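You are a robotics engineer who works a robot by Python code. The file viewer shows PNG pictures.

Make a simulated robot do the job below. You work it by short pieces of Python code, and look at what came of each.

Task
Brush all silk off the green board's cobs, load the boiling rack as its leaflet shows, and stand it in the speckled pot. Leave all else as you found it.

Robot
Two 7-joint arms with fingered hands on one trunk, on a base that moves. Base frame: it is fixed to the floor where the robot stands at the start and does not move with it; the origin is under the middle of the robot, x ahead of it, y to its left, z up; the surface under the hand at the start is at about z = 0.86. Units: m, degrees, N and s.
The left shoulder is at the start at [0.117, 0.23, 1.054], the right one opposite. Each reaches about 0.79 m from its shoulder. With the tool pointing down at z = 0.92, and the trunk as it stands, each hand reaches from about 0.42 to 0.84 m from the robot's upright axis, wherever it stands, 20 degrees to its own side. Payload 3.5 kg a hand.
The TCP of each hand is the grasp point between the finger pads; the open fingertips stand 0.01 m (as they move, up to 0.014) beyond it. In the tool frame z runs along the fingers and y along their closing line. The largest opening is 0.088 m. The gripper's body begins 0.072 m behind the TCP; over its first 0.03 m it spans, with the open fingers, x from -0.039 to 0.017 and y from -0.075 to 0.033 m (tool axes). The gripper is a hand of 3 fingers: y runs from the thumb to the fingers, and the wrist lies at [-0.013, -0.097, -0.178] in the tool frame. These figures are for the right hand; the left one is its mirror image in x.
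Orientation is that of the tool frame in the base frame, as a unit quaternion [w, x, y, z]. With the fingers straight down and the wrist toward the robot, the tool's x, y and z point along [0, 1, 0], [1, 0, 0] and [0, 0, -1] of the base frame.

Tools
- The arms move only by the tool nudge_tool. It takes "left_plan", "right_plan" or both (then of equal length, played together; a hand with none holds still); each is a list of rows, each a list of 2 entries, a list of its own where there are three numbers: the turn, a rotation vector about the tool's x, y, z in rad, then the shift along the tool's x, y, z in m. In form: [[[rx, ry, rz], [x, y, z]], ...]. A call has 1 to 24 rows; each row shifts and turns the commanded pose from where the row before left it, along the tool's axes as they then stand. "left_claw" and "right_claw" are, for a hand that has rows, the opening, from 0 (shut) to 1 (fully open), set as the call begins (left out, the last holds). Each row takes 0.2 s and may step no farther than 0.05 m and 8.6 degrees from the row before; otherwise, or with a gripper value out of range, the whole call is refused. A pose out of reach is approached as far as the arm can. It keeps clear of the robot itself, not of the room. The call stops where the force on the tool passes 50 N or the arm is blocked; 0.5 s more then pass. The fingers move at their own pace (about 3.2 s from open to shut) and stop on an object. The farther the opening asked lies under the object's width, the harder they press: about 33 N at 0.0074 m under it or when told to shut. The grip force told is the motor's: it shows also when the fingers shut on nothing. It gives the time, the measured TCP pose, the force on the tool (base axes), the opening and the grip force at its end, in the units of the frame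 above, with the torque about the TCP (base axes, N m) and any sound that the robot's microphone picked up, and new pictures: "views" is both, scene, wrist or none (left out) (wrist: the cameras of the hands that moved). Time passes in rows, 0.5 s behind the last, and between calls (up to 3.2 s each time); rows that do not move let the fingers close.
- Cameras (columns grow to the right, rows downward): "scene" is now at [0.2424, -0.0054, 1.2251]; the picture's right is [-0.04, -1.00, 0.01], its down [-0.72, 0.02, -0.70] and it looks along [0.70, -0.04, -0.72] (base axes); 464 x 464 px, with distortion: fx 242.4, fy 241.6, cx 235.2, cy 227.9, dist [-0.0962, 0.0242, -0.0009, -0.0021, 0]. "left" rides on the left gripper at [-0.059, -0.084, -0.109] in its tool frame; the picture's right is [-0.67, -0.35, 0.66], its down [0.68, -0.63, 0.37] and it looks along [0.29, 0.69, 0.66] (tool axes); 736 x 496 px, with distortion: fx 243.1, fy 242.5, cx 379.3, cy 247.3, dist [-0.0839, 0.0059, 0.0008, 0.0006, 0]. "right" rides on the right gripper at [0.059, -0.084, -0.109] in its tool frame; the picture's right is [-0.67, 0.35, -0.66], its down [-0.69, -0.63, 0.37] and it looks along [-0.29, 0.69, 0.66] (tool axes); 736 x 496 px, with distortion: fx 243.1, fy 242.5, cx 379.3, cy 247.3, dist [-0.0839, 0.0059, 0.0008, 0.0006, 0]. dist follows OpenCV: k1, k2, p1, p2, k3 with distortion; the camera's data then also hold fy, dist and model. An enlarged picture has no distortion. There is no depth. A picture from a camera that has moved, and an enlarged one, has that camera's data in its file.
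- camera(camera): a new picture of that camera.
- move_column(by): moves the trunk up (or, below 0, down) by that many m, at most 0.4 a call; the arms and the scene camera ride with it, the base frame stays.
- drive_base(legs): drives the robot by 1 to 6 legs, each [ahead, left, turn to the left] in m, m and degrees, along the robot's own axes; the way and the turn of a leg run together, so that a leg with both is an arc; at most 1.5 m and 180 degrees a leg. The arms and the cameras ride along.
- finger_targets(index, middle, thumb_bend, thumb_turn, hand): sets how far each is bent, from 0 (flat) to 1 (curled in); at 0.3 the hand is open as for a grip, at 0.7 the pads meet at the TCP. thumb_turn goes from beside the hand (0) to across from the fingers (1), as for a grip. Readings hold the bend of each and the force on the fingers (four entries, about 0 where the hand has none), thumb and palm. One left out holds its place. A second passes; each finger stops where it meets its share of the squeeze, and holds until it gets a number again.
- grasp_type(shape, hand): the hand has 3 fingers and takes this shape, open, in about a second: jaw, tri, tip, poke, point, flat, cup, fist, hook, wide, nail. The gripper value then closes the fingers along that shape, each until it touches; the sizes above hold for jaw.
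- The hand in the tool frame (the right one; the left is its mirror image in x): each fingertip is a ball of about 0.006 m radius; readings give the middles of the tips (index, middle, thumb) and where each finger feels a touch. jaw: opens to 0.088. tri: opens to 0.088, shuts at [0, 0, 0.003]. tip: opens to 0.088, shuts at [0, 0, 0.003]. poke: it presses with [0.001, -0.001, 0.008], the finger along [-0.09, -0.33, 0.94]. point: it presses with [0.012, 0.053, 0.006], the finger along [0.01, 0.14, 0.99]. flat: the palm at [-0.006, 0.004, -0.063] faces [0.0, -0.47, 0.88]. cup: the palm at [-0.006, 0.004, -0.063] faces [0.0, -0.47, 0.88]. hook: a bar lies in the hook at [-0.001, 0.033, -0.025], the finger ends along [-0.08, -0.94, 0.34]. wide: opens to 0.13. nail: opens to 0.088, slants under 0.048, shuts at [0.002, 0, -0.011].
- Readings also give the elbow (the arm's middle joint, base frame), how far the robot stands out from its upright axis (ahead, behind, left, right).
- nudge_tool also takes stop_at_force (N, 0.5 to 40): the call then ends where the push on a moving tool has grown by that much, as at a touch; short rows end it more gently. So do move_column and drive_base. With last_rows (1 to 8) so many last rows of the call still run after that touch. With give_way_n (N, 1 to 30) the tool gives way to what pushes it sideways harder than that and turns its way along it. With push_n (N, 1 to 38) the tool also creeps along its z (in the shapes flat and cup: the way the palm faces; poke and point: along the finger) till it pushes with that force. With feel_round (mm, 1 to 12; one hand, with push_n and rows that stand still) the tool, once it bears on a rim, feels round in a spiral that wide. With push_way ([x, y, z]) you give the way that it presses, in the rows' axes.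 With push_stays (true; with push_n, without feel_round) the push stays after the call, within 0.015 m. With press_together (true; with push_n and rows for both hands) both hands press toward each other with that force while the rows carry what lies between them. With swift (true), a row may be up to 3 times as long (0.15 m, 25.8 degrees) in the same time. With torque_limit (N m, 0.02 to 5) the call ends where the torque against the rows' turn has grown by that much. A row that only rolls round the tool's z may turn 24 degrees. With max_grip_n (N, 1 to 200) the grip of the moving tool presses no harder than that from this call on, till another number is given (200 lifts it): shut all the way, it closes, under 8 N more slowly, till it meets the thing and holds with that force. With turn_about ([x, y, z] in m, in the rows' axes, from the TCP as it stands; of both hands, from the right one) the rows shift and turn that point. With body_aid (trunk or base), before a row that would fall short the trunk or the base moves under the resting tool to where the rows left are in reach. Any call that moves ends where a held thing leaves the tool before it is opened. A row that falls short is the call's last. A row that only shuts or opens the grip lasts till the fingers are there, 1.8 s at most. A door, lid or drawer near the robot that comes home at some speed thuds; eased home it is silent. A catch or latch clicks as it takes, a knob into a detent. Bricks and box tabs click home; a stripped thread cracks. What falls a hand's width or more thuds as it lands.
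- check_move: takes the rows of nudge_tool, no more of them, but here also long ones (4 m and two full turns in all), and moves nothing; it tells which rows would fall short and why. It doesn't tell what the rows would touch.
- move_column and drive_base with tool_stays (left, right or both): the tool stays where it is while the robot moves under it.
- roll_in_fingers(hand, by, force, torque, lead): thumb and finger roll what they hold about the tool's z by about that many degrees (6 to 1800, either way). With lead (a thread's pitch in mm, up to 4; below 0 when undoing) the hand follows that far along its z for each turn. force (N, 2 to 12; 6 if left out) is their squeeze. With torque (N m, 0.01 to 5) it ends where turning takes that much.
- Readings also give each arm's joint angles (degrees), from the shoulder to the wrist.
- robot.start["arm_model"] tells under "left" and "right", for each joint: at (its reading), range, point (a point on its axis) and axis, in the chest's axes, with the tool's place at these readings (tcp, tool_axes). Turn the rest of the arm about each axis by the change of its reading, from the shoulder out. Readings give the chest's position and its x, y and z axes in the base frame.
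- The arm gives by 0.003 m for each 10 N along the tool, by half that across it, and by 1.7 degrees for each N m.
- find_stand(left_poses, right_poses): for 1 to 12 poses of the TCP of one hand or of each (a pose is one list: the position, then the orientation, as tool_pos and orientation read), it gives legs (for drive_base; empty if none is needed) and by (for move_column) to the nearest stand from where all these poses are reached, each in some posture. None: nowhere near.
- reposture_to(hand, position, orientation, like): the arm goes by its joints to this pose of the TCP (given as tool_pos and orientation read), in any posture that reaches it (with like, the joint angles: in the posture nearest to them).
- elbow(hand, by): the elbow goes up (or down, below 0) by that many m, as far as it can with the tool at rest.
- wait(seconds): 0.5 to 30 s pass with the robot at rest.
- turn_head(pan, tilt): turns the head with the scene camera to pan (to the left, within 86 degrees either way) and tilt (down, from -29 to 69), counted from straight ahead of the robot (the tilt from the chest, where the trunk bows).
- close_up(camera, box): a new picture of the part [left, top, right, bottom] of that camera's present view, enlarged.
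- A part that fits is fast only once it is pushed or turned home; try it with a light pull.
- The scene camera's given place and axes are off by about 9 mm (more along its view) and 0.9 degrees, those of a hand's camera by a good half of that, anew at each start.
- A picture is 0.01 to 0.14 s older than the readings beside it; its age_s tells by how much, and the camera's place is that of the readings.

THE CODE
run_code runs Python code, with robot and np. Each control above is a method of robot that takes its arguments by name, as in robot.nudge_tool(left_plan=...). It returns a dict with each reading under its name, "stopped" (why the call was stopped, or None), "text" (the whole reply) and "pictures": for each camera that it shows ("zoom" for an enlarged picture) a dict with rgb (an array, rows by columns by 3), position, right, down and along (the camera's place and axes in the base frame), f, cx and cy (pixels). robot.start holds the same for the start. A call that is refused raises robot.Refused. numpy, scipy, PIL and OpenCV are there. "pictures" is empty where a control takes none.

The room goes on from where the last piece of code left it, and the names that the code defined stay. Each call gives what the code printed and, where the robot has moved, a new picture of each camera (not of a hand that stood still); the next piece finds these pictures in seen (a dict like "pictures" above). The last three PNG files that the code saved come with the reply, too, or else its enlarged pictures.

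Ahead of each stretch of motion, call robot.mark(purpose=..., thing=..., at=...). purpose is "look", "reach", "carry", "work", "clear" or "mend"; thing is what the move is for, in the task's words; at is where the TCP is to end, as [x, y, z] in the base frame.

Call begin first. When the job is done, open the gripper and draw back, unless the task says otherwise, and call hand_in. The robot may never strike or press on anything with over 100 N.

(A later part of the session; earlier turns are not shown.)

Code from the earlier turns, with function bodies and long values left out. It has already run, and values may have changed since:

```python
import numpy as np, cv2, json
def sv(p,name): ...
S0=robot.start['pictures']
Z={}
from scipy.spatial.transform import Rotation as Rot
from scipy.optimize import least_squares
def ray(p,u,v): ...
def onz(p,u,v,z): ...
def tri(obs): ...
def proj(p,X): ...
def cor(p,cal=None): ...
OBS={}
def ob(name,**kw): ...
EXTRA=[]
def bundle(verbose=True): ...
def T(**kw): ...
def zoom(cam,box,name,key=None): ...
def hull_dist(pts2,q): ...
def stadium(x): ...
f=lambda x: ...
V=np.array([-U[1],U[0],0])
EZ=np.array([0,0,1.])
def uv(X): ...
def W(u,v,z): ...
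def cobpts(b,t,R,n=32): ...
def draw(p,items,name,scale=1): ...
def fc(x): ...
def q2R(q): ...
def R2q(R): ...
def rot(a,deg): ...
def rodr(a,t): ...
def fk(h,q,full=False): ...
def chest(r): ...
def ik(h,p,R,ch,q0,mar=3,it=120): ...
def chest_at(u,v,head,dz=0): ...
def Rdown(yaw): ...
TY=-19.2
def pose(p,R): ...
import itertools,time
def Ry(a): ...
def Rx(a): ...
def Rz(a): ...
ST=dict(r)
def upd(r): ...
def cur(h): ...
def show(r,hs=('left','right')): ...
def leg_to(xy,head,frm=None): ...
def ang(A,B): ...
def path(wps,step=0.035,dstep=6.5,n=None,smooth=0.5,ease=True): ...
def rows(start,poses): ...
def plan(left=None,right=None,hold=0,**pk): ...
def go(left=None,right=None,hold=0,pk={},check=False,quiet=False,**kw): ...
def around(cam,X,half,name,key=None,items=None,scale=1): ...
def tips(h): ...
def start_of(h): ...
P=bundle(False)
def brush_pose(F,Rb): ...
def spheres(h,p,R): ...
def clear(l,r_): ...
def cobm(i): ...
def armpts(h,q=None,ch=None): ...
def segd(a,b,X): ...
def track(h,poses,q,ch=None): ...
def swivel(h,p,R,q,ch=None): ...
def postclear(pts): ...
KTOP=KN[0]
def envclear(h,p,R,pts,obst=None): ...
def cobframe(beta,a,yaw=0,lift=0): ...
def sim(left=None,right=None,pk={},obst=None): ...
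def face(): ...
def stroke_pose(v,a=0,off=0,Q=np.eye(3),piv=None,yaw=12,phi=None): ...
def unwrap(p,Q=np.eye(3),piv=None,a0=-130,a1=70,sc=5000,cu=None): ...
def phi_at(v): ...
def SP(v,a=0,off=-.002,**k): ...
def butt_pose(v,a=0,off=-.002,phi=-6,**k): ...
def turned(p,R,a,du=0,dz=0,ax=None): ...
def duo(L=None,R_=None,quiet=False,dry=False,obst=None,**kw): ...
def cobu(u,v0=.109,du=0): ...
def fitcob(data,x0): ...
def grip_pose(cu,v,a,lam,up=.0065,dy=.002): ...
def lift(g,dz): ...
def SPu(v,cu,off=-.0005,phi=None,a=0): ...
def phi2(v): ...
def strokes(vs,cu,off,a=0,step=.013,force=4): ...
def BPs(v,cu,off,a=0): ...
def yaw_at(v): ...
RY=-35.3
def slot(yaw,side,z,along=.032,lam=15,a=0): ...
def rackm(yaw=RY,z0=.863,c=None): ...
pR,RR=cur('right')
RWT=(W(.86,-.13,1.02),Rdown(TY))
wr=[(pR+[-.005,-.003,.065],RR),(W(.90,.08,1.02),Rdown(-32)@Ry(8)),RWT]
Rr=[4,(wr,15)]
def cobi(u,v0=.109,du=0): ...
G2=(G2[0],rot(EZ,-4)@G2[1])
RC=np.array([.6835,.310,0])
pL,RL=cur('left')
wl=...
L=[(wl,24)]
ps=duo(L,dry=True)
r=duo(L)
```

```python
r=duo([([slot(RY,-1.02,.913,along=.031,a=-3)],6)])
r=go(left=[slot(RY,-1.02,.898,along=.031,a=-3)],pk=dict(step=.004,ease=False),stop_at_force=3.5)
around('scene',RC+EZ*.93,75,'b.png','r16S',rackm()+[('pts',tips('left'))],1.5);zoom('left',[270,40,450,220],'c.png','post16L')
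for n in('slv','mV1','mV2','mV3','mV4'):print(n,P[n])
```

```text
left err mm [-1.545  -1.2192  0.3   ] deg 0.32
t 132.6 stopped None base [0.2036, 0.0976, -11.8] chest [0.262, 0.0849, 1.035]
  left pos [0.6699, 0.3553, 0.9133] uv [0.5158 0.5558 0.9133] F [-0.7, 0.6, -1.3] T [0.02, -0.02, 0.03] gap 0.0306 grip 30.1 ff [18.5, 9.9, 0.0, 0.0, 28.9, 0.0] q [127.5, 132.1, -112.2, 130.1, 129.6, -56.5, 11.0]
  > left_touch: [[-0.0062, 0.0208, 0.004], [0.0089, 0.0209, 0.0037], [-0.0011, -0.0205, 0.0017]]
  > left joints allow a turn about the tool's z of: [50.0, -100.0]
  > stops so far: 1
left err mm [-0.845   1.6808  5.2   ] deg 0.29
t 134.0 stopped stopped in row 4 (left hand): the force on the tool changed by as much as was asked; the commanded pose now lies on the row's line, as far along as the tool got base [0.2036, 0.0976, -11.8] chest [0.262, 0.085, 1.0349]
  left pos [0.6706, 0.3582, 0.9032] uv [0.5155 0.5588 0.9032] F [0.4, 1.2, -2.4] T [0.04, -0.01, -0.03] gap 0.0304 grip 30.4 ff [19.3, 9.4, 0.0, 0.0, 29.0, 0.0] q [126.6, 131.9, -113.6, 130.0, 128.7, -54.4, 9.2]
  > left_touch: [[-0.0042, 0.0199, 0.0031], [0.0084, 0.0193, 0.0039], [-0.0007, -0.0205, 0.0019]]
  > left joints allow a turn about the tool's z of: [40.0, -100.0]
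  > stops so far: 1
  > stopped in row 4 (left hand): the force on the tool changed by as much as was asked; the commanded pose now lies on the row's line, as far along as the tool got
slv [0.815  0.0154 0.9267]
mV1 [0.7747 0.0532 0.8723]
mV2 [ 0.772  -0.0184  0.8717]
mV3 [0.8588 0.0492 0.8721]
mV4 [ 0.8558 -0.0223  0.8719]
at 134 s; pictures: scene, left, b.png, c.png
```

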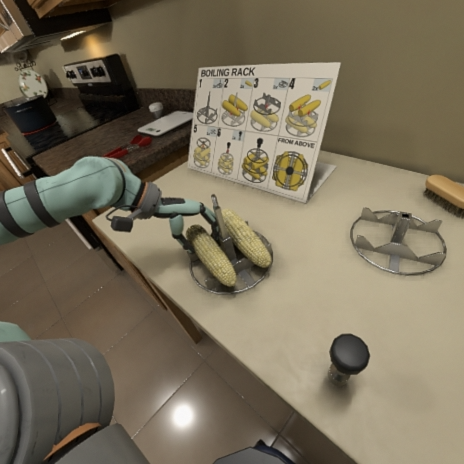

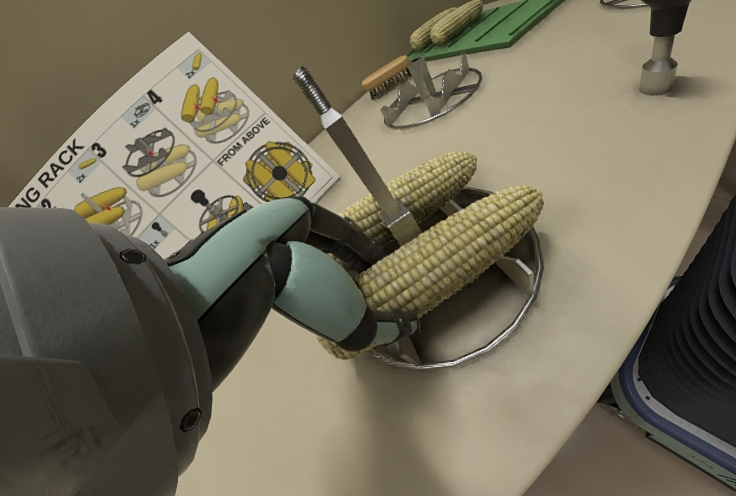

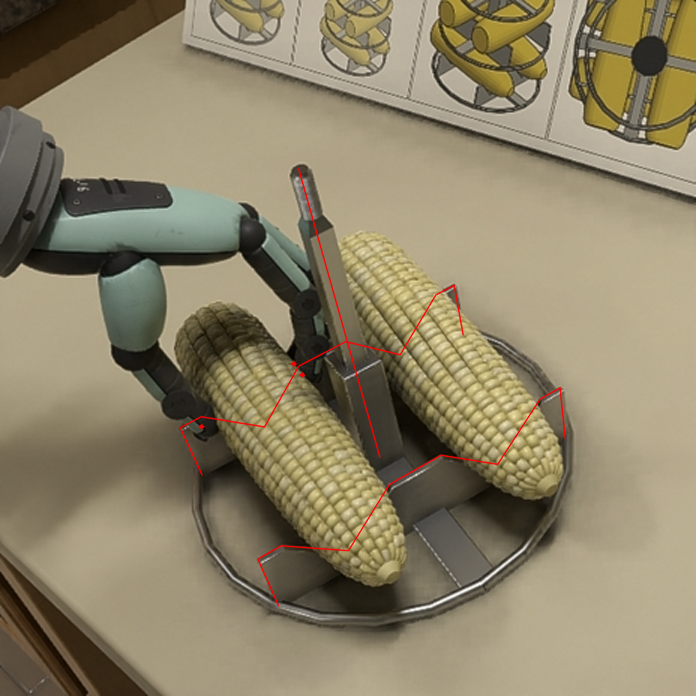

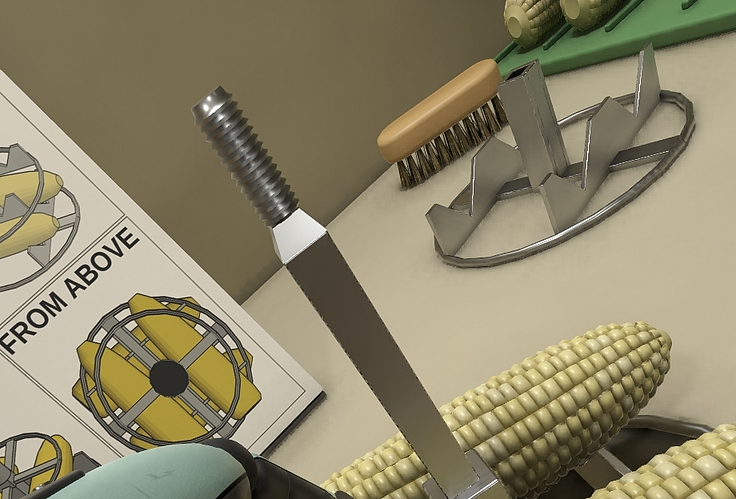

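```python
ob('stud2',r12L=(265,148),r12S=(325/1.5,227/1.5),post13L=(265,86),post16L=(207,95),r15L=(273,133),r16S=(300/1.5,167/1.5))
ob('slv',post16L=(518,72),r15L=(349,19))
EXTRA.append(lambda P,cal:(P['stud']-P['stud2'])/np.array([.002,.002,.0003]))
P=bundle(False);print(P['stud'],P['stud2'],P['slv'],P['mV1'],P['bV1'],P['h1'],tri([(cor(Z[k]),*q) for k,q in OBS['stud2'].items()]))
MY=-2.2;RM=Rdown(MY)
GM=(np.array([*P['slv'][:2],.9145])+RM@[-.002,0,0],RM)
wl=[slot(RY,-1.02,.96,along=.038,a=-3),slot(RY,-1.0,1.06,along=.04,a=-3),slot(RY,1.5,1.07,along=-.01,lam=11),(GM[0]+[-.01,.03,.08],Rdown(MY-3)),(GM[0]+EZ*.035,RM)]
L=[4,(wl,20)]
ps=duo(L,dry=True)
for p,R in ps['left'][5:16]: print(rot(EZ,-RY)@(p-RC),end=' ')
robot.mark(purpose='reach',thing='middle tier of the rack',at=GM[0].tolist())
r=duo(L,left_claw=0.58)
MC=np.array([*P['slv'][:2],0])
def sq(c,z,yaw,w=.009): return ('poly',[np.array([c[0],c[1],z])+rot(EZ,yaw)@[a*w,b*w,0] for a,b in((1,1),(1,-1),(-1,-1),(-1,1))])
it=rackm(MY+90,c=MC)[:2]+[sq(MC,.9265,MY),('pts',tips('left'))]
around('left',MC+EZ*.92,110,'a.png','m17L',it);around('scene',MC+EZ*.92,50,'b.png','m17S',it,1.5);
```

```text
scene [-4.996   0.3954 -5.517 ] [ 0.5806  0.5821 -0.3387]
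left [-1.3923 -0.8923 -5.3712] [-0.1589 -0.4801 -0.2678]
right [2.3488 8.2989 5.7523] [ 0.6034 -0.3492 -0.4133]
cost 73.51973181108855 297
[0.6815 0.3099 1.0194] [0.6834 0.3107 1.0195] [0.8162 0.0163 0.9262] [0.7754 0.054  0.8721] [0.6289 0.2965 0.8707] [ 0.5368 -0.226   0.8745] (array([0.6834, 0.31  , 1.0191]), array([0.0002, 0.0011, 0.0009, 0.0006, 0.0013, 0.0008]))
left 24 rows; clear cm [2, 2, 2, 2, 2, 2, 2, 3, 5, 6, 7, 6, 7, 7, 8, 10, 11, 13, 12, 10, 8, 6, 5, 4] post 0.078 end q [ 131.   45. -101.   92.  104.  -83.  111.]
apart [641, 641, 641, 641, 638, 633, 628, 623, 619, 608, 582, 553, 525, 499, 468, 428, 389, 349, 310, 272, 239, 221, 213, 209] every row is in reach max row 0.032 4.0
[-0.0373  0.0359  0.9411] [-0.0367  0.038   0.9727] [-0.0364  0.0389  1.0044] [-0.0356  0.0392  1.0355] [-0.0259  0.0343  1.0574] [-0.0014  0.0208  1.0638] [0.0261 0.0055 1.0668] [ 0.0532 -0.0102  1.0673] [ 0.0788 -0.0269  1.0605] [ 0.1039 -0.044   1.0511] [ 0.1289 -0.061   1.0417] left err mm [-0.2668 -1.0806 -0.8   ] deg 0.58
t 140.7 stopped None base [0.2036, 0.0976, -11.8] chest [0.2618, 0.0831, 1.0365]
  left pos [0.8159, 0.0132, 0.9487] uv [0.7662 0.2808 0.9487] F [-0.5, -0.5, 0.3] T [-0.01, -0.01, 0.05] gap 0.0526 grip 0.1 ff [0.1, 0.1, 0.0, 0.0, 0.0, 0.0] q [131.7, 45.0, -101.5, 92.9, 104.1, -83.0, 112.2]
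  > left joints allow a turn about the tool's z of: [140.0, -70.0]
  > stops so far: 1
at 141 s; pictures: scene, left, a.png, b.png
```

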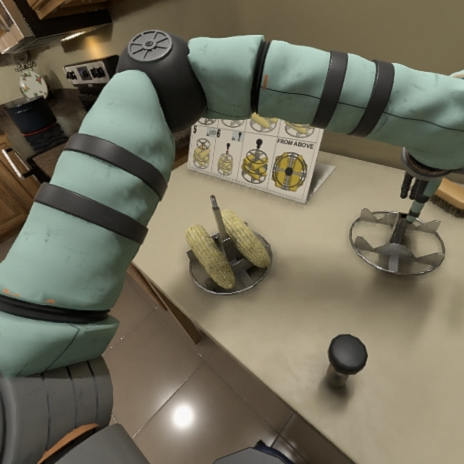

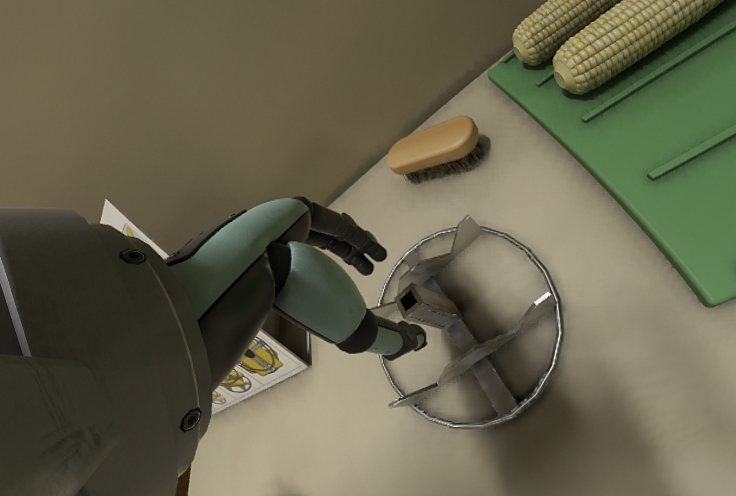

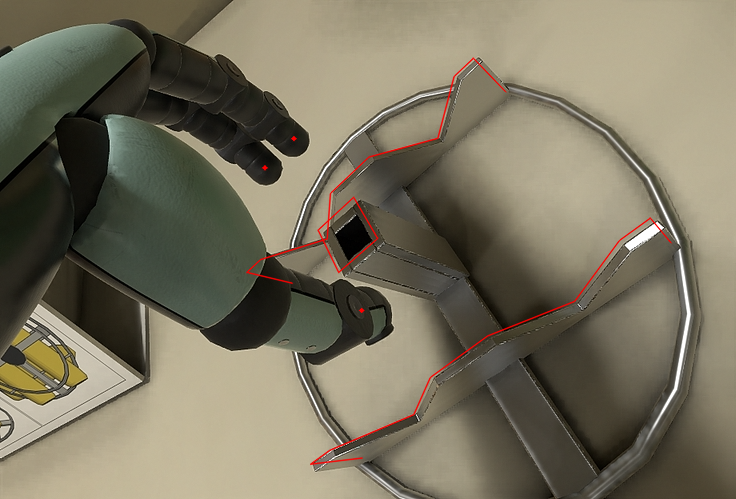

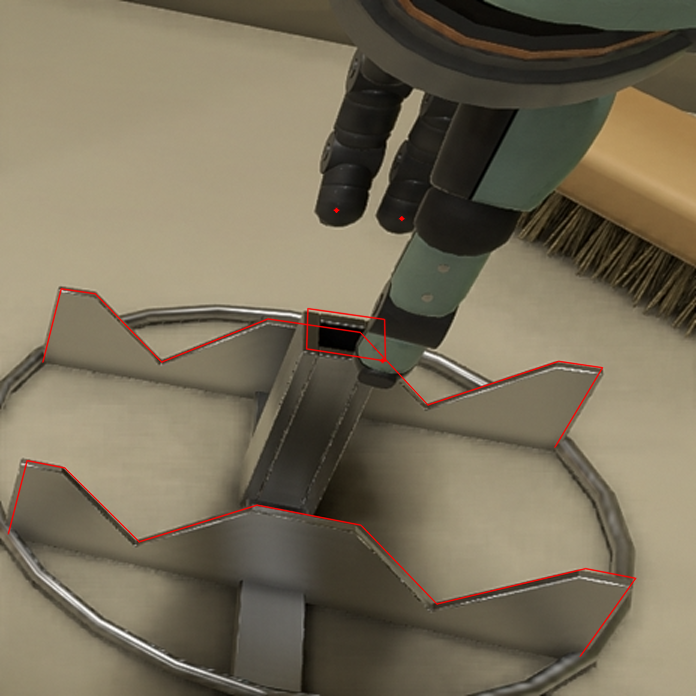

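```python
print(T(m17L=(353,238),m17S=(342/1.5,338/1.5)))
GM=(np.array([.8158,.0157,.9135])+RM@[-.0018,0,0],RM)
r=duo([([GM],5)],left_claw=0.34)
r=duo([([GM],1,dict(ease=False)),4],left_claw=0.0,max_grip_n=25)
print(r['left_fingertips'])
it=rackm(MY+90,c=MC)[:2]+[sq(MC,.925,MY),('pts',tips('left'))]
around('left',MC+EZ*.90,120,'a.png','m18L',it);around('scene',MC+EZ*.92,50,'b.png','m18S',it,1.5);
MID_GRIP=cur('left')
around('scene',RC+EZ*.93,70,'c.png','r18S',rackm(),1.5);
```

```text
(array([0.8151, 0.0163, 0.9247]), array([0.0009, 0.0009]))
left err mm [ 0.5691  1.2987 -2.    ] deg 0.42
t 142.1 stopped None base [0.2036, 0.0976, -11.8] chest [0.2619, 0.0831, 1.0365]
  left pos [0.8163, 0.0152, 0.9115] uv [0.7659 0.2828 0.9115] F [0.0, 0.0, 0.3] T [-0.01, 0.01, 0.0] gap 0.0285 grip 0.0 ff [0.0, 0.0, 0.0, 0.1, 0.0, 0.0] q [128.2, 44.5, -102.5, 94.6, 98.7, -79.8, 115.1]
  > left joints allow a turn about the tool's z of: [140.0, -70.0]
  > stops so far: 1
left err mm [-1.4309 -1.4013  1.6   ] deg 0.35
t 143.5 stopped None base [0.2036, 0.0976, -11.8] chest [0.2619, 0.083, 1.0365]
  left pos [0.8143, 0.0125, 0.9151] uv [0.7649 0.2796 0.9151] F [-0.5, 0.0, 0.1] T [-0.01, -0.04, -0.06] gap 0.0124 grip 24.5 ff [17.3, 6.8, 0.1, 0.1, 23.6, 0.1] q [128.6, 44.0, -102.6, 94.3, 99.2, -80.6, 115.1]
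  > left_mean force: [0.28, 0.23, 0.08]
  > left_touch: [[-0.0021, 0.0086, 0.0039], [0.0084, 0.0089, 0.0027], [0.0, -0.0098, 0.0015]]
  > right_mean force: [-0.01, 0.12, 0.26]
  > left joints allow a turn about the tool's z of: [140.0, -70.0]
  > stops so far: 1
[[-0.0018, 0.0122, 0.0032], [0.0087, 0.012, 0.0032], [0.0005, -0.0129, 0.002]]
at 144 s; pictures: scene, left, a.png, b.png, c.png
```

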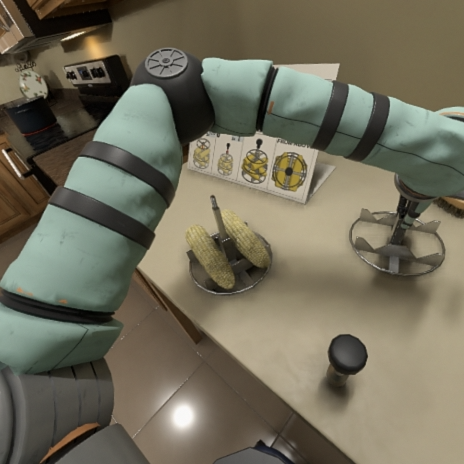

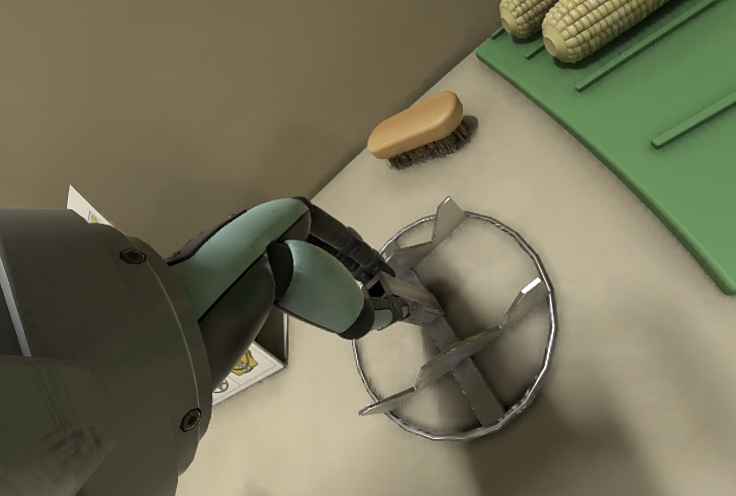

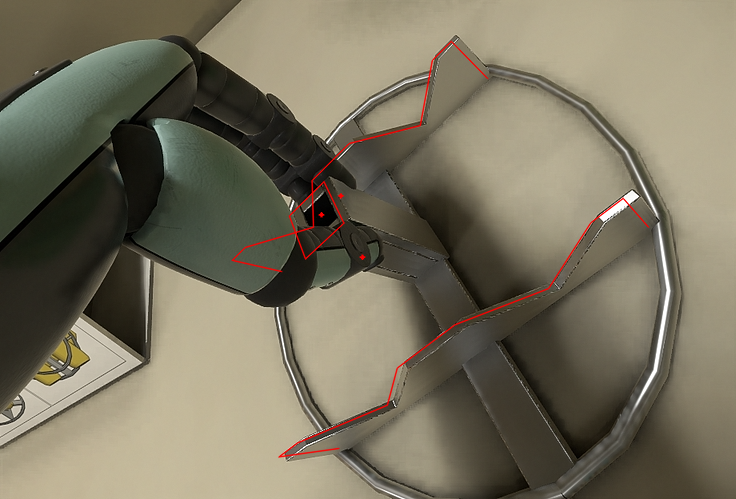

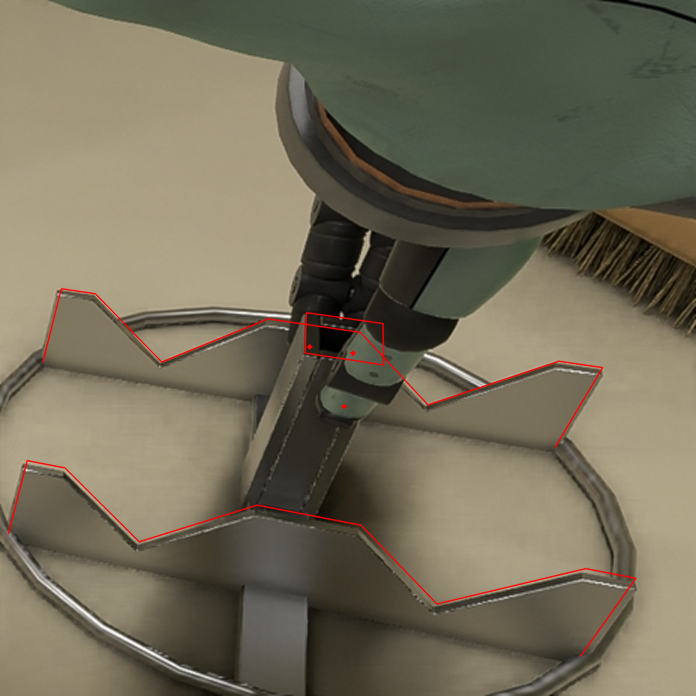

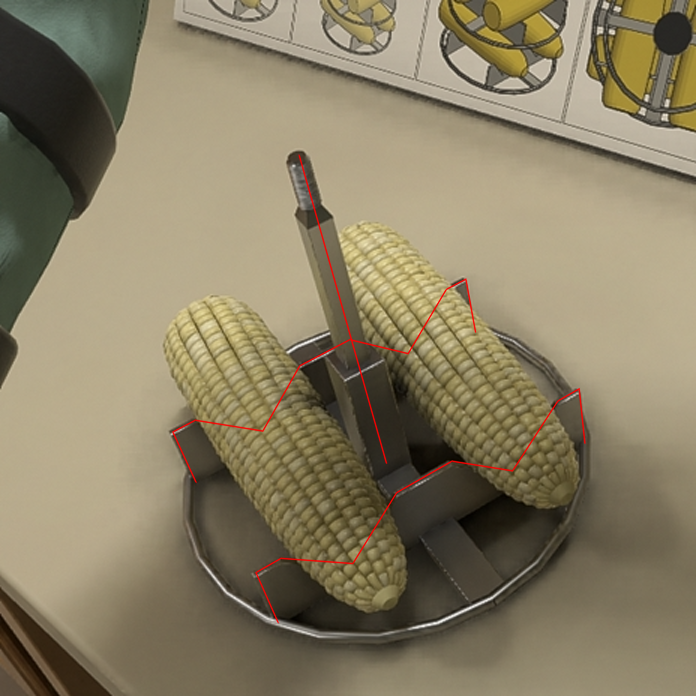

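```python
print('leaflet corner',uv(onz(cor(S0['scene']),151,160,.863)))
pL,RL=cur('left')
BOT=RL.T@(np.array([.8142,.0148,.863])-pL);print(BOT)
RT=rot(EZ,RY-MY)@RL
def tierpose(z,d=(0,0),R=None): R=RT if R is None else R;return np.array([RC[0]+d[0],RC[1]+d[1],z])-R@BOT,R
wl=[(pL+W(-.005,0,.06),RL),(W(.64,.36,1.10),rot(EZ,-18)@RL),tierpose(1.055),tierpose(1.034)]
L=[(wl,16)];duo(L,dry=True)
robot.mark(purpose='carry',thing='middle tier onto the post',at=tierpose(.925)[0].tolist())
r=duo(L)
def inhand(h,X): p,R=cur(h);return p+R@X
b=inhand('left',BOT);print(b)
it=rackm(RY+90,z0=b[2],c=b*[1,1,0])[:2]+[sq(b,b[2],RY),('pts',[P['stud2']])]
around('left',b,120,'a.png','m19L',it);around('scene',b,55,'b.png','m19S',it,2);around('right',b,30,'c.png','m19R',it);
```

```text
leaflet corner [0.7745 0.4929 0.863 ]
[ 0.0021 -0.0004  0.0521]
left 16 rows; clear cm [2, 4, 7, 9, 12, 14, 17, 18, 17, 14, 12, 11, 11, 10, 9, 8] post 0.107 end q [142. 113. -88. 123. 138. -92.  47.]
apart [215, 208, 214, 235, 261, 289, 319, 351, 386, 423, 460, 490, 520, 543, 551, 553] every row is in reach max row 0.033 3.1
left err mm [1.2723 0.7814 0.2   ] deg 0.29
t 147.6 stopped None base [0.2036, 0.0976, -11.8] chest [0.263, 0.0853, 1.0368]
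  left pos [0.6836, 0.3088, 1.0863] uv [0.544  0.5164 1.0863] F [0.0, -0.1, -2.5] T [0.02, -0.01, -0.04] gap 0.0107 grip 24.6 ff [15.4, 8.7, 0.0, 0.0, 24.2, 0.0] q [138.3, 113.4, -83.8, 123.2, 139.0, -92.3, 47.4]
  > left_touch: [[-0.0072, 0.008, 0.0038], [0.0087, 0.0104, 0.0026], [0.0004, -0.0101, 0.0019]]
  > left joints allow a turn about the tool's z of: [40.0, -80.0]
  > stops so far: 1
[0.6846 0.3106 1.0342]
at 148 s; pictures: scene, left, a.png, b.png, c.png
```

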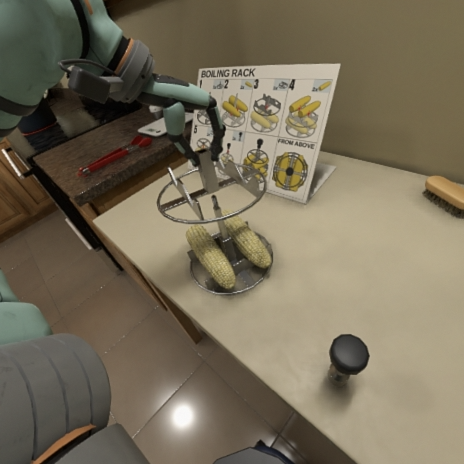

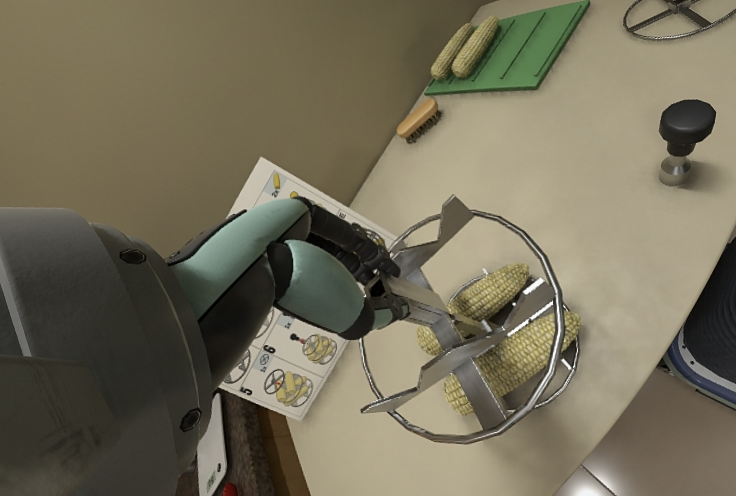

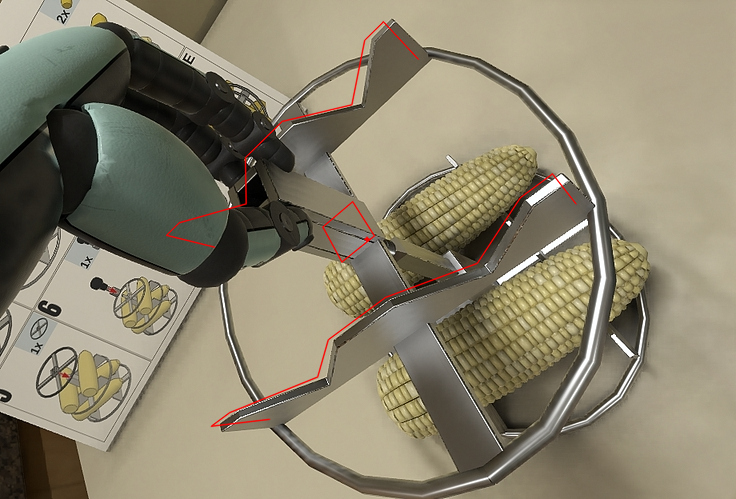

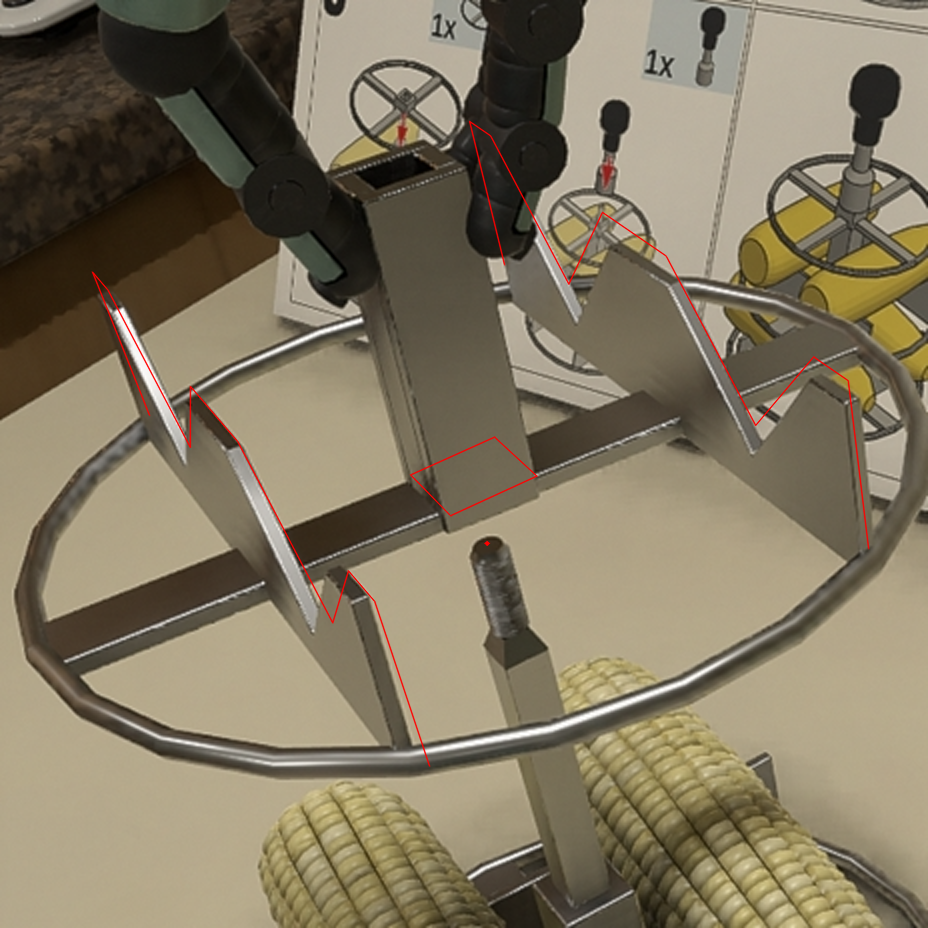

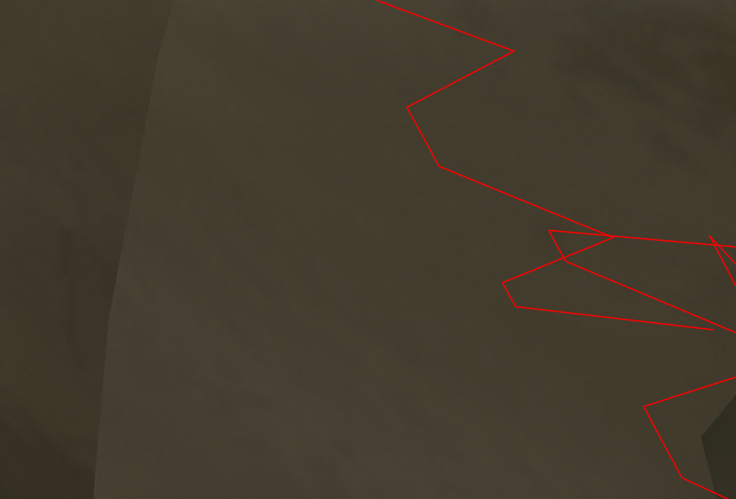

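```python
def fitpose(data,p0,R0):
    def g(x):
        R=Rot.from_rotvec(x[3:]).as_matrix()@R0
        return np.concatenate([((proj(cor(Z[k]),p0+x[:3]+np.array([m for m,_ in d])@R.T)-np.array([q for _,q in d])/sc)/Z[k]['f']*1000).ravel() for k,sc,d in data])
    s=least_squares(g,np.zeros(6),x_scale=.01);return p0+s.x[:3],Rot.from_rotvec(s.x[3:]).as_matrix()@R0,np.abs(s.fun).max()
a_,v_,c_,w_=.0418,.036,.07,.009
dS=[((-a_,v_,.0085),(186,461)),((-a_,-v_,.0085),(315,631)),((-a_,-c_,.032),(359,599)),((a_,v_,.0085),(578,320)),((a_,-v_,.0085),(756,451)),((a_,-c_,.032),(850,404)),((-w_,-w_,.062),(367,205)),((w_,-w_,.062),(467,168)),((w_,w_,.062),(424,143)),((-w_,w_,.062),(331,176)),((-w_,-w_,0),(446,532)),((w_,-w_,0),(538,494))]
dL=[((-a_,v_,.0085),(331,383)),((-a_,-v_,.0085),(487,267)),((-a_,c_,.032),(222,430)),((-a_,-c_,.032),(565,176)),((a_,-v_,.0085),(362,105)),((a_,-c_,.032),(392,21))]
pt,Rt,e=fitpose([('m19S',2,dS),('m19L',1,dL)],b,rot(EZ,RY));print(pt,Rot.from_matrix(Rt).as_euler('ZYX',degrees=True),e)
for d in([('m19S',2,dS)],[('m19L',1,dL)]):
    x=fitpose(d,b,rot(EZ,RY));print(x[0],Rot.from_matrix(x[1]).as_euler('ZYX',degrees=True),x[2])
print(onz(cor(Z['m19S']),487/2,544/2,1.0193))
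zoom('left',[420,300,490,347],'a.png','m19Lz');draw(Z['m19Lz'],[('poly',[pt+Rt@[a*w_,c*w_,0] for a,c in((1,1),(1,-1),(-1,-1),(-1,1))]),('line',[P['stud2'],P['stud2']-EZ*.06])],'a.png')
```

```text
[0.6801 0.3099 1.0321] [-35.7528   2.6457  -2.2451] 6.494488179227719
[0.6802 0.3089 1.0325] [-36.5116   3.074   -2.2397] 2.3960831826702607
[0.68   0.31   1.0326] [-35.6977   2.0168  -2.4283] 6.523906530240472
[0.6832 0.3105 1.0193]
at 148 s; pictures: a.png
```

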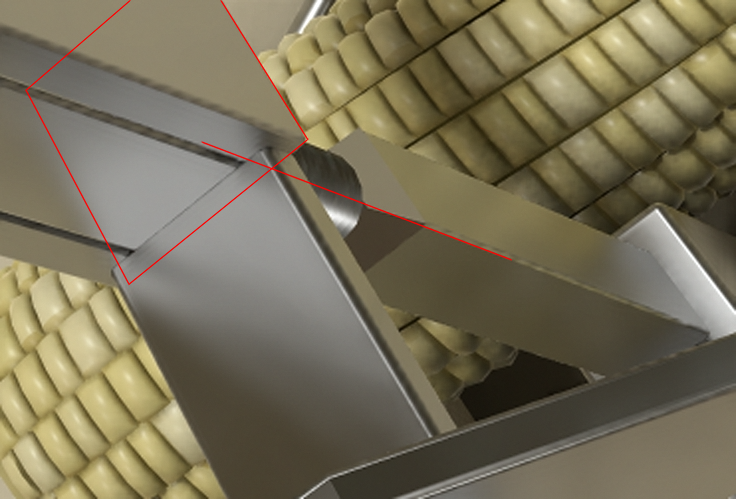

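```python
pL,RL=cur('left');BOT=RL.T@(np.array([.6801,.3096,1.0323])-pL);RT=rot(EZ,RY)@Rt.T@RL
RC=np.array([.6833,.3104,0])
r=duo([([tierpose(1.0235)],3)])
b=inhand('left',BOT);print(b)
it=[sq(b,b[2],RY),sq(b,b[2]+.062,RY),('pts',[P['stud2']])]
around('scene',b+EZ*.015,35,'b.png','m20S',it,2);
```

```text
left err mm [ 0.8562 -1.3397  0.3917] deg 0.28
t 148.7 stopped None base [0.2036, 0.0976, -11.8] chest [0.2629, 0.0852, 1.0368]
  left pos [0.6844, 0.308, 1.078] uv [0.545  0.5159 1.078 ] F [0.0, -1.1, -2.5] T [0.04, 0.02, 0.0] gap 0.0113 grip 24.5 ff [15.6, 8.7, 0.0, 0.0, 24.3, 0.0] q [137.6, 115.4, -83.7, 127.0, 134.1, -88.8, 47.2]
  > left_touch: [[-0.0069, 0.0089, 0.0038], [0.0095, 0.009, 0.0032], [-0.0001, -0.0095, 0.0009]]
  > left joints allow a turn about the tool's z of: [40.0, -80.0]
  > stops so far: 1
[0.6842 0.3093 1.0239]
at 149 s; pictures: scene, left, b.png
```

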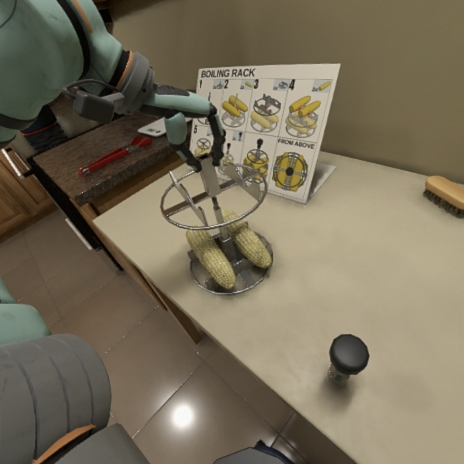

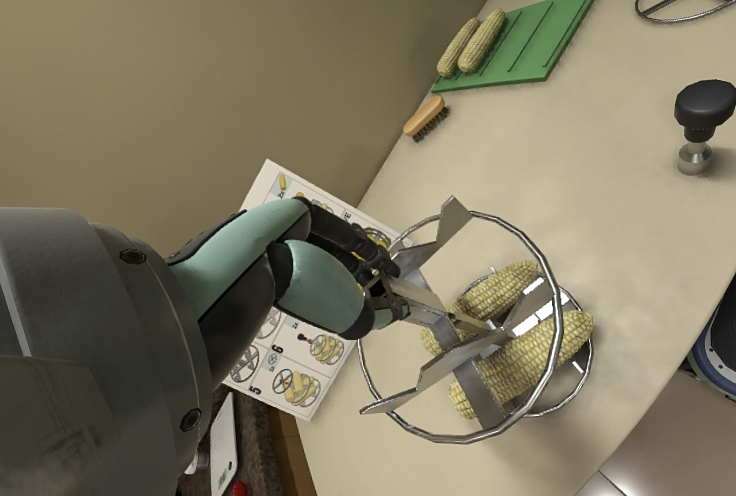

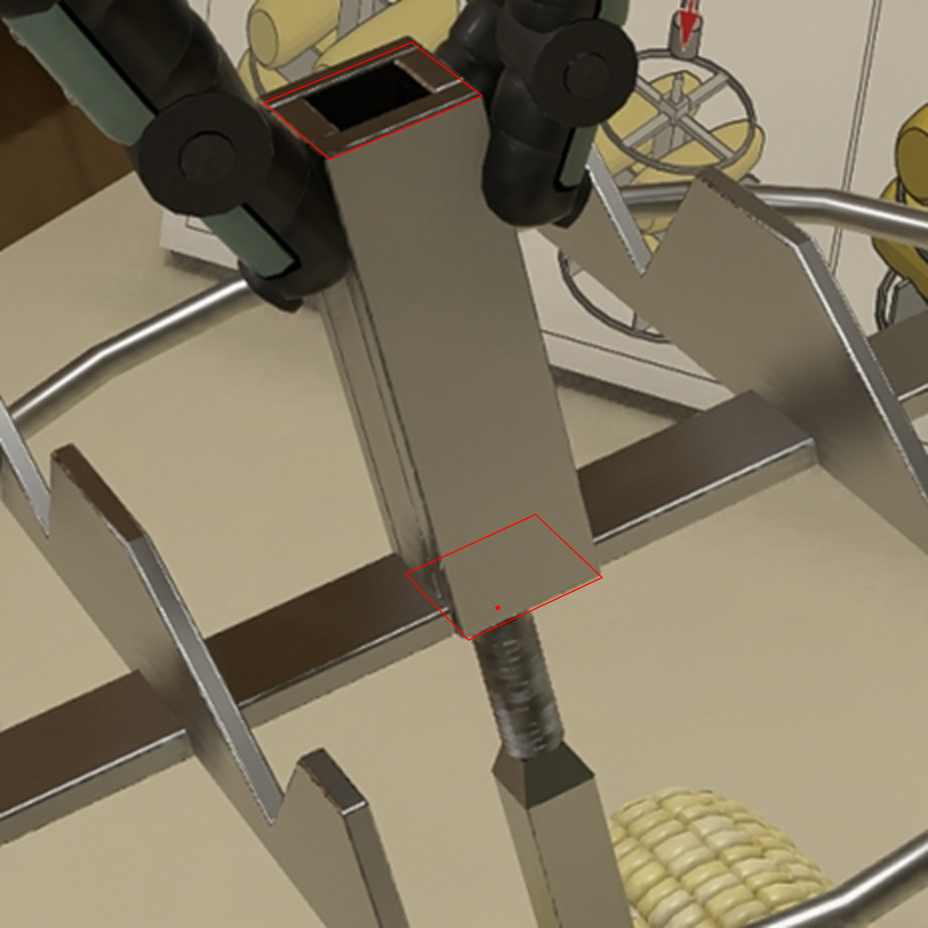

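```python
r=go(left=[tierpose(1.018,(.0003,-.0004)),tierpose(.919,(.0003,-.0004))],pk=dict(step=.005,ease=False,smooth=0),stop_at_force=6)
b=inhand('left',BOT);print(b)
it=[sq(b,b[2],RY),sq(b,b[2]+.062,RY),('pts',[P['stud2']])]
around('scene',RC+EZ*.96,70,'b.png','m21S',it,2);
```

```text
left err mm [-2.2438 -0.9397  4.8917] deg 0.44
t 153.6 stopped stopped in row 21 (left hand): the force on the tool changed by as much as was asked; the commanded pose now lies on the row's line, as far along as the tool got base [0.2036, 0.0976, -11.8] chest [0.2637, 0.0847, 1.0349]
  left pos [0.6816, 0.308, 0.978] uv [0.5424 0.515  0.978 ] F [0.8, -1.3, 0.3] T [-0.01, 0.04, 0.0] gap 0.0114 grip 24.9 ff [17.3, 8.4, 0.0, 0.0, 24.3, 0.0] q [130.0, 122.3, -94.8, 138.6, 115.1, -68.9, 41.3]
  > left_touch: [[-0.0053, 0.0091, 0.0032], [0.0102, 0.0088, 0.0031], [0.0002, -0.0097, 0.0021]]
  > left joints allow a turn about the tool's z of: [60.0, -20.0]
  > stops so far: 1
  > stopped in row 21 (left hand): the force on the tool changed by as much as was asked; the commanded pose now lies on the row's line, as far along as the tool got
[0.6815 0.3088 0.9239]
at 154 s; pictures: scene, left, b.png
```

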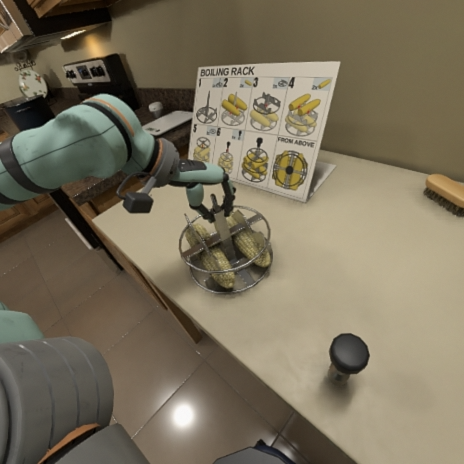

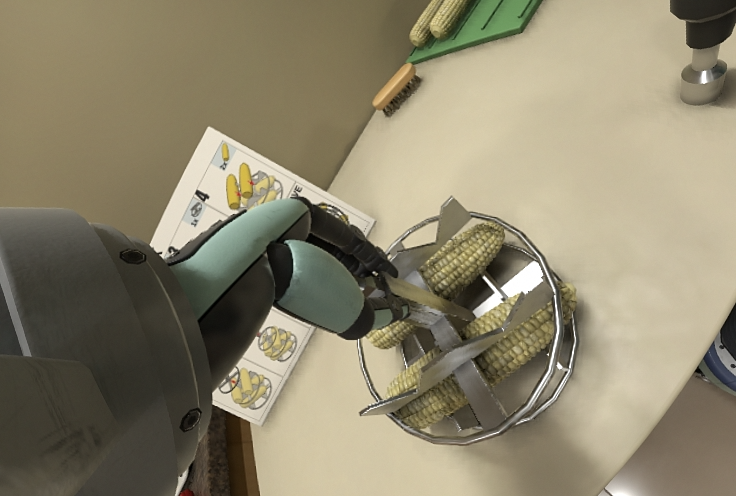

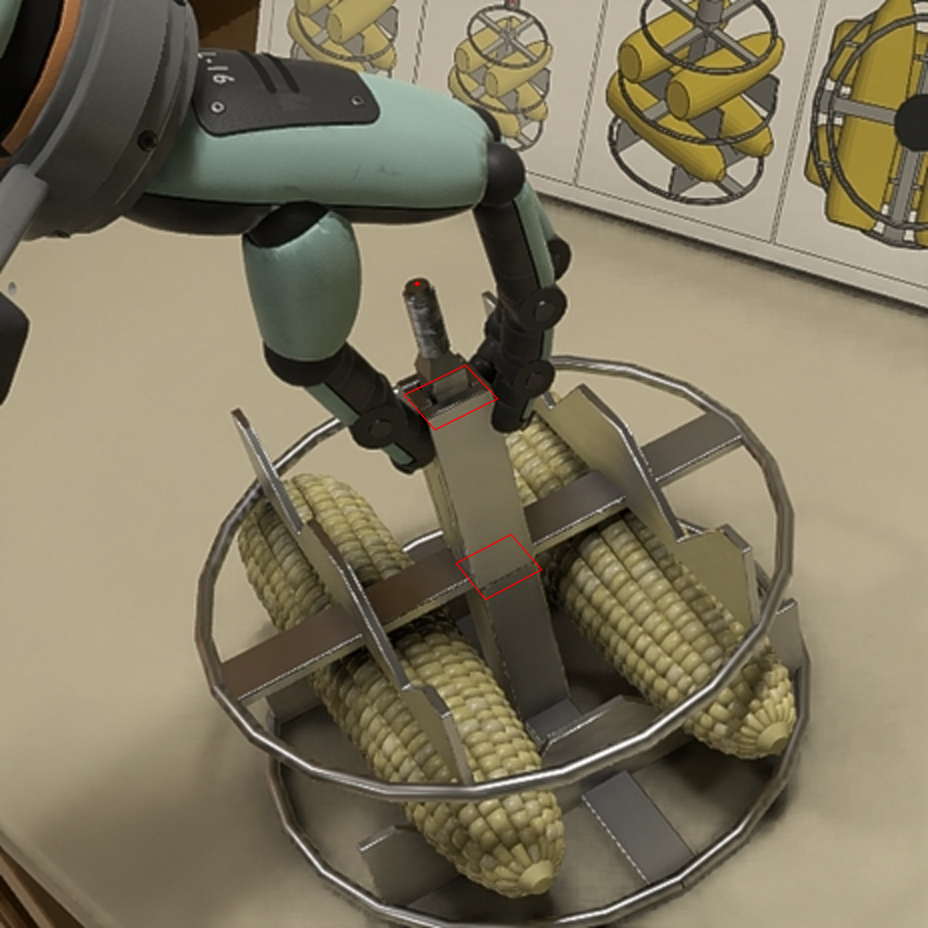

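```python
RC=np.array([.6833,.3104,0]);UY=RY+90
pL,RL=cur('left')
LPARK=(np.array([.63,.56,1.10]),Rdown(-25))
G3=grip_pose(.898,.063,0,8,.004,0);G4=grip_pose(.9685,.063,-10,8,.004,0)
OB2=[(KTOP-EZ*.012,.024)]
for G,side in((G3,1),(G4,-1)):
    w=[cur('right'),lift(G,.05),G,lift(G,.08),(W(.72,.28,1.06),Rdown(15)),slot(UY,side,1.07,.036,8),slot(UY,side,.966,.036,8)]
    ps=path(w);t=track('right',ps,ST['right_joint angles'])
    print([int(x[0][6]) if x[1]<1e-3 else 'X' for x in t],t[-1][0].round(),t[-1][2][[3,5]],clear(LPARK,ps[-1]))
    print(robot.check_move(right_plan=rows(w[0],w[1:]))['text'])
L=[3,([(pL+EZ*.07,RL),LPARK],13)];duo(L,dry=True,obst=OB2);
```

```text
[-168, -165, -162, -159, -156, -155, -153, -150, -151, -154, -157, -157, -156, -156, -156, -157, -157, -157, -158, -158, -159, -160, -162, -164, -166, -169, 'X', 'X', 'X', 'X', 'X', 'X', 'X', 'X'] [ 145.   -9.  -89.   51.  -90.   58. -169.] [[0.498  0.0184 1.1614]
 [0.6034 0.2849 1.1407]] 0.1604699368877551
right hand would fall short: row 5, 6 (row 5: the arm would meet the robot's body; short by 0.11 m and 13.0 degrees; no clear posture reaches the last pose from here; it does with the base 0.0 m ahead and 0.1 to the left; it does with the tool turned by [29.0, 5.0, 3.0] degrees about the base axes; with body_aid the robot looks for a place from which the rows are in reach)
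right fingertips at the last pose, as now bent (base frame): [[0.69, 0.39, 0.963], [0.702, 0.382, 0.965], [0.653, 0.329, 0.965]]
[-169, -165, -162, -159, -156, -154, -153, -151, -149, -150, -154, -156, -156, -156, -156, -156, -156, -156, -157, -157, -158, -158, -158, -159, -160, -161, -163, -165, -168, -169, -169, -164, -160, -158, -157] [ 135.    5.  -77.   79. -115.   70. -157.] [[ 0.5381 -0.0555  1.161 ]
 [ 0.5671  0.2298  1.1439]] 0.21566595331170907
right hand would fall short: row 5, 6 (row 5: the arm would meet the robot's body; short by 0.011 m and 1.0 degrees; the last pose is in reach with the trunk moved by 0.05 m; with body_aid the robot looks for a place from which the rows are in reach)
right fingertips at the last pose, as now bent (base frame): [[0.649, 0.331, 0.963], [0.66, 0.323, 0.965], [0.612, 0.27, 0.965]]
left 16 rows; clear cm [13, 13, 13, 14, 16, 19, 18, 17, 16, 15, 15, 14, 14, 14, 14, 14] post 0.058 end q [ 134.  137.  -77.   99.  154. -120.   25.]
apart [563, 563, 563, 561, 558, 560, 580, 609, 639, 668, 698, 728, 758, 783, 801, 809] every row is in reach max row 0.03 1.3
at 154 s; pictures: scene
```

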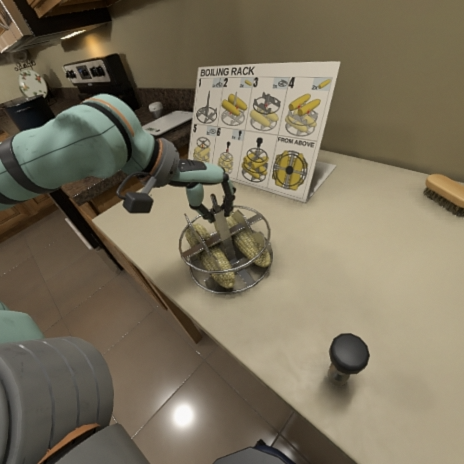

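```python
HUB=(P['h1']+P['h2']+P['h3']+P['h4'])/4;d=P['h1']-P['h2']+P['h4']-P['h3'];HY=np.degrees(np.arctan2(d[1],d[0]));print(HUB,HY)
KN=T(knobS=(218,131),knobR=(275,125),knob4=(201,56));KTOP=KN[0];print(KN)
RPs=[G3,G4,slot(UY,1,1.05,.036,8,-10),slot(UY,1,.966,.036,8,-10),slot(UY,-1,.966,.036,8,-10),(HUB*[1,1,0]+EZ*.875,Rdown(HY-45)),(RC+EZ*1.05,Rdown(RY+45)),(RC+EZ*1.0,Rdown(RY+45))]
LPs=[(KTOP-EZ*.012,Rdown(-60)),(RC+EZ*1.11,Rdown(-40))]
for a,b_ in((RPs,LPs),(RPs,None),(RPs[:5],None),(RPs[5:],LPs)):
    kw=dict(right_poses=[pose(*p) for p in a]);
    if b_: kw['left_poses']=[pose(*p) for p in b_]
    print(robot.find_stand(**kw)['text'].replace('\n',' '))
def headclear(h,p,R,pts,ch):
    c=ch[0]+ch[1]@np.array([.05,0,.23]);s,rr=spheres(h,p,R)
    return min(min(segd(pts[i],pts[i+1],c) for i in range(2,6))-.055,(np.linalg.norm(s-c,axis=1)-rr).min())-.10
for u,v,hd in itertools.product((.08,.12,.16),(.10,.16,.22),(0,10,20)):
    ch=chest_at(u,v,hd);o=[]
    for h,PS in(('right',RPs),('left',LPs)):
        for p,R in PS:
            q,e,pts=ik(h,p,R,ch,[112,50,-70,70,-130,80,-140] if h=='right' else [130,70,-90,100,120,-80,70]);o.append('%3d/%2d'%(q[3],100*headclear(h,p,R,pts,ch)) if e<1e-3 else '   X  ')
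    print(u,v,'%2d'%hd,' '.join(o))
```

```text
[ 0.5248 -0.221   0.8744] 22.621850748484245
(array([0.5403, 0.0829, 0.9586]), array([0.0003, 0.0005, 0.0005]))
legs: [[0.075, 0.15, 0.0]] by: 0.1
legs: [[0.0, 0.0, 60.0]] by: -0.1
legs: [[0.075, 0.0, 0.0], [0.0, 0.0, 15.0]] by: 0.0
legs: [[0.0, 0.15, 0.0]] by: 0.0
0.08 0.1  0  48/17    X      X      X    76/11    X      X    17/ 2 126/10  86/18
0.08 0.1 10  66/19  47/19  56/ 8  64/12  90/12    X    47/ 7  54/ 8 116/ 9  75/16
0.08 0.1 20  78/20  62/20  74/13  81/14 102/12    X    67/11  73/12 105/ 9  59/14
0.08 0.16  0  56/18  27/17  62/ 7  69/11  93/ 9    X    54/ 6  61/ 7 124/ 6  93/18
0.08 0.16 10  71/20  53/20  78/12  85/14 105/ 9    X    72/10  77/11 113/ 6  82/16
0.08 0.16 20  80/21  65/21  92/13  98/14 116/ 9    X    86/13  91/13 103/ 6  68/14
0.08 0.22  0  59/19  35/18  82/10  88/11 108/ 7    X    76/ 9  81/10 119/ 3  98/15
0.08 0.22 10  72/20  55/20  94/ 9 101/11 118/ 7    X    89/10  94/10 109/ 3  87/14
0.08 0.22 20  80/21  64/21 106/10 112/11 129/ 8    X   101/10 106/10  98/ 4  74/13
0.12 0.1  0  67/18  49/17    X    50/ 7  80/10    X    18/ 0  35/ 3 135/ 8  95/19
0.12 0.1 10  81/19  66/19  62/ 9  69/11  93/ 9    X    53/ 6  60/ 8 125/ 7  85/17
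0.12 0.1 20  90/21  78/21  78/12  85/14 105/ 9    X    71/10  77/12 115/ 6  73/15
0.12 0.16  0  73/19  56/18  68/ 8  75/10  98/ 6    X    61/ 5  67/ 7 132/ 4 102/18
0.12 0.16 10  84/20  71/20  83/ 9  89/11 109/ 5    X    76/ 9  82/11 122/ 3  92/16
0.12 0.16 20  92/21  80/21  95/ 9 102/11 119/ 6    X    90/10  95/10 113/ 3  81/15
0.12 0.22  0  76/20  60/19  87/ 6  93/ 8 112/ 3    X    81/ 7  86/ 7 127/ 0 107/12
0.12 0.22 10  86/21  72/21  99/ 6 105/ 7 122/ 3    X    93/ 7  98/ 6 117/ 0  97/11
0.12 0.22 20  92/21  80/21 110/ 6 116/ 8 132/ 5    X   105/ 6 109/ 6 108/ 1  86/10
0.16 0.1  0  81/18  67/18  47/ 2  56/ 6  84/ 8    X    33/ 0  43/ 2    X   103/19
0.16 0.1 10  93/20  81/20  66/ 8  73/10  96/ 6    X    57/ 5  64/ 7 134/ 5  94/18
0.16 0.1 20 102/21  91/21  81/10  87/12 107/ 6    X    74/ 9  79/11 124/ 4  83/16
0.16 0.16  0  86/19  73/19  73/ 7  79/ 9 101/ 3    X    65/ 4  71/ 6 140/ 2 110/16
0.16 0.16 10  96/20  85/20  86/ 7  92/ 8 112/ 2    X    80/ 8  85/ 8 131/ 0 101/14
0.16 0.16 20 104/21  93/21  98/ 6 104/ 8 122/ 3    X    92/ 7  97/ 7 122/ 0  91/13
0.16 0.22  0  89/20  76/20  91/ 3  97/ 5 116/ 0    X    85/ 5  90/ 5 134/-2 115/10
0.16 0.22 10  98/21  86/21 102/ 3 108/ 4 125/ 0    X    96/ 4 101/ 4 126/-2 106/ 9
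0.16 0.22 20 103/21  92/21 112/ 3 119/ 4 135/ 1    X   107/ 3 112/ 3 117/-2  96/ 8
at 154 s; pictures: scene
```

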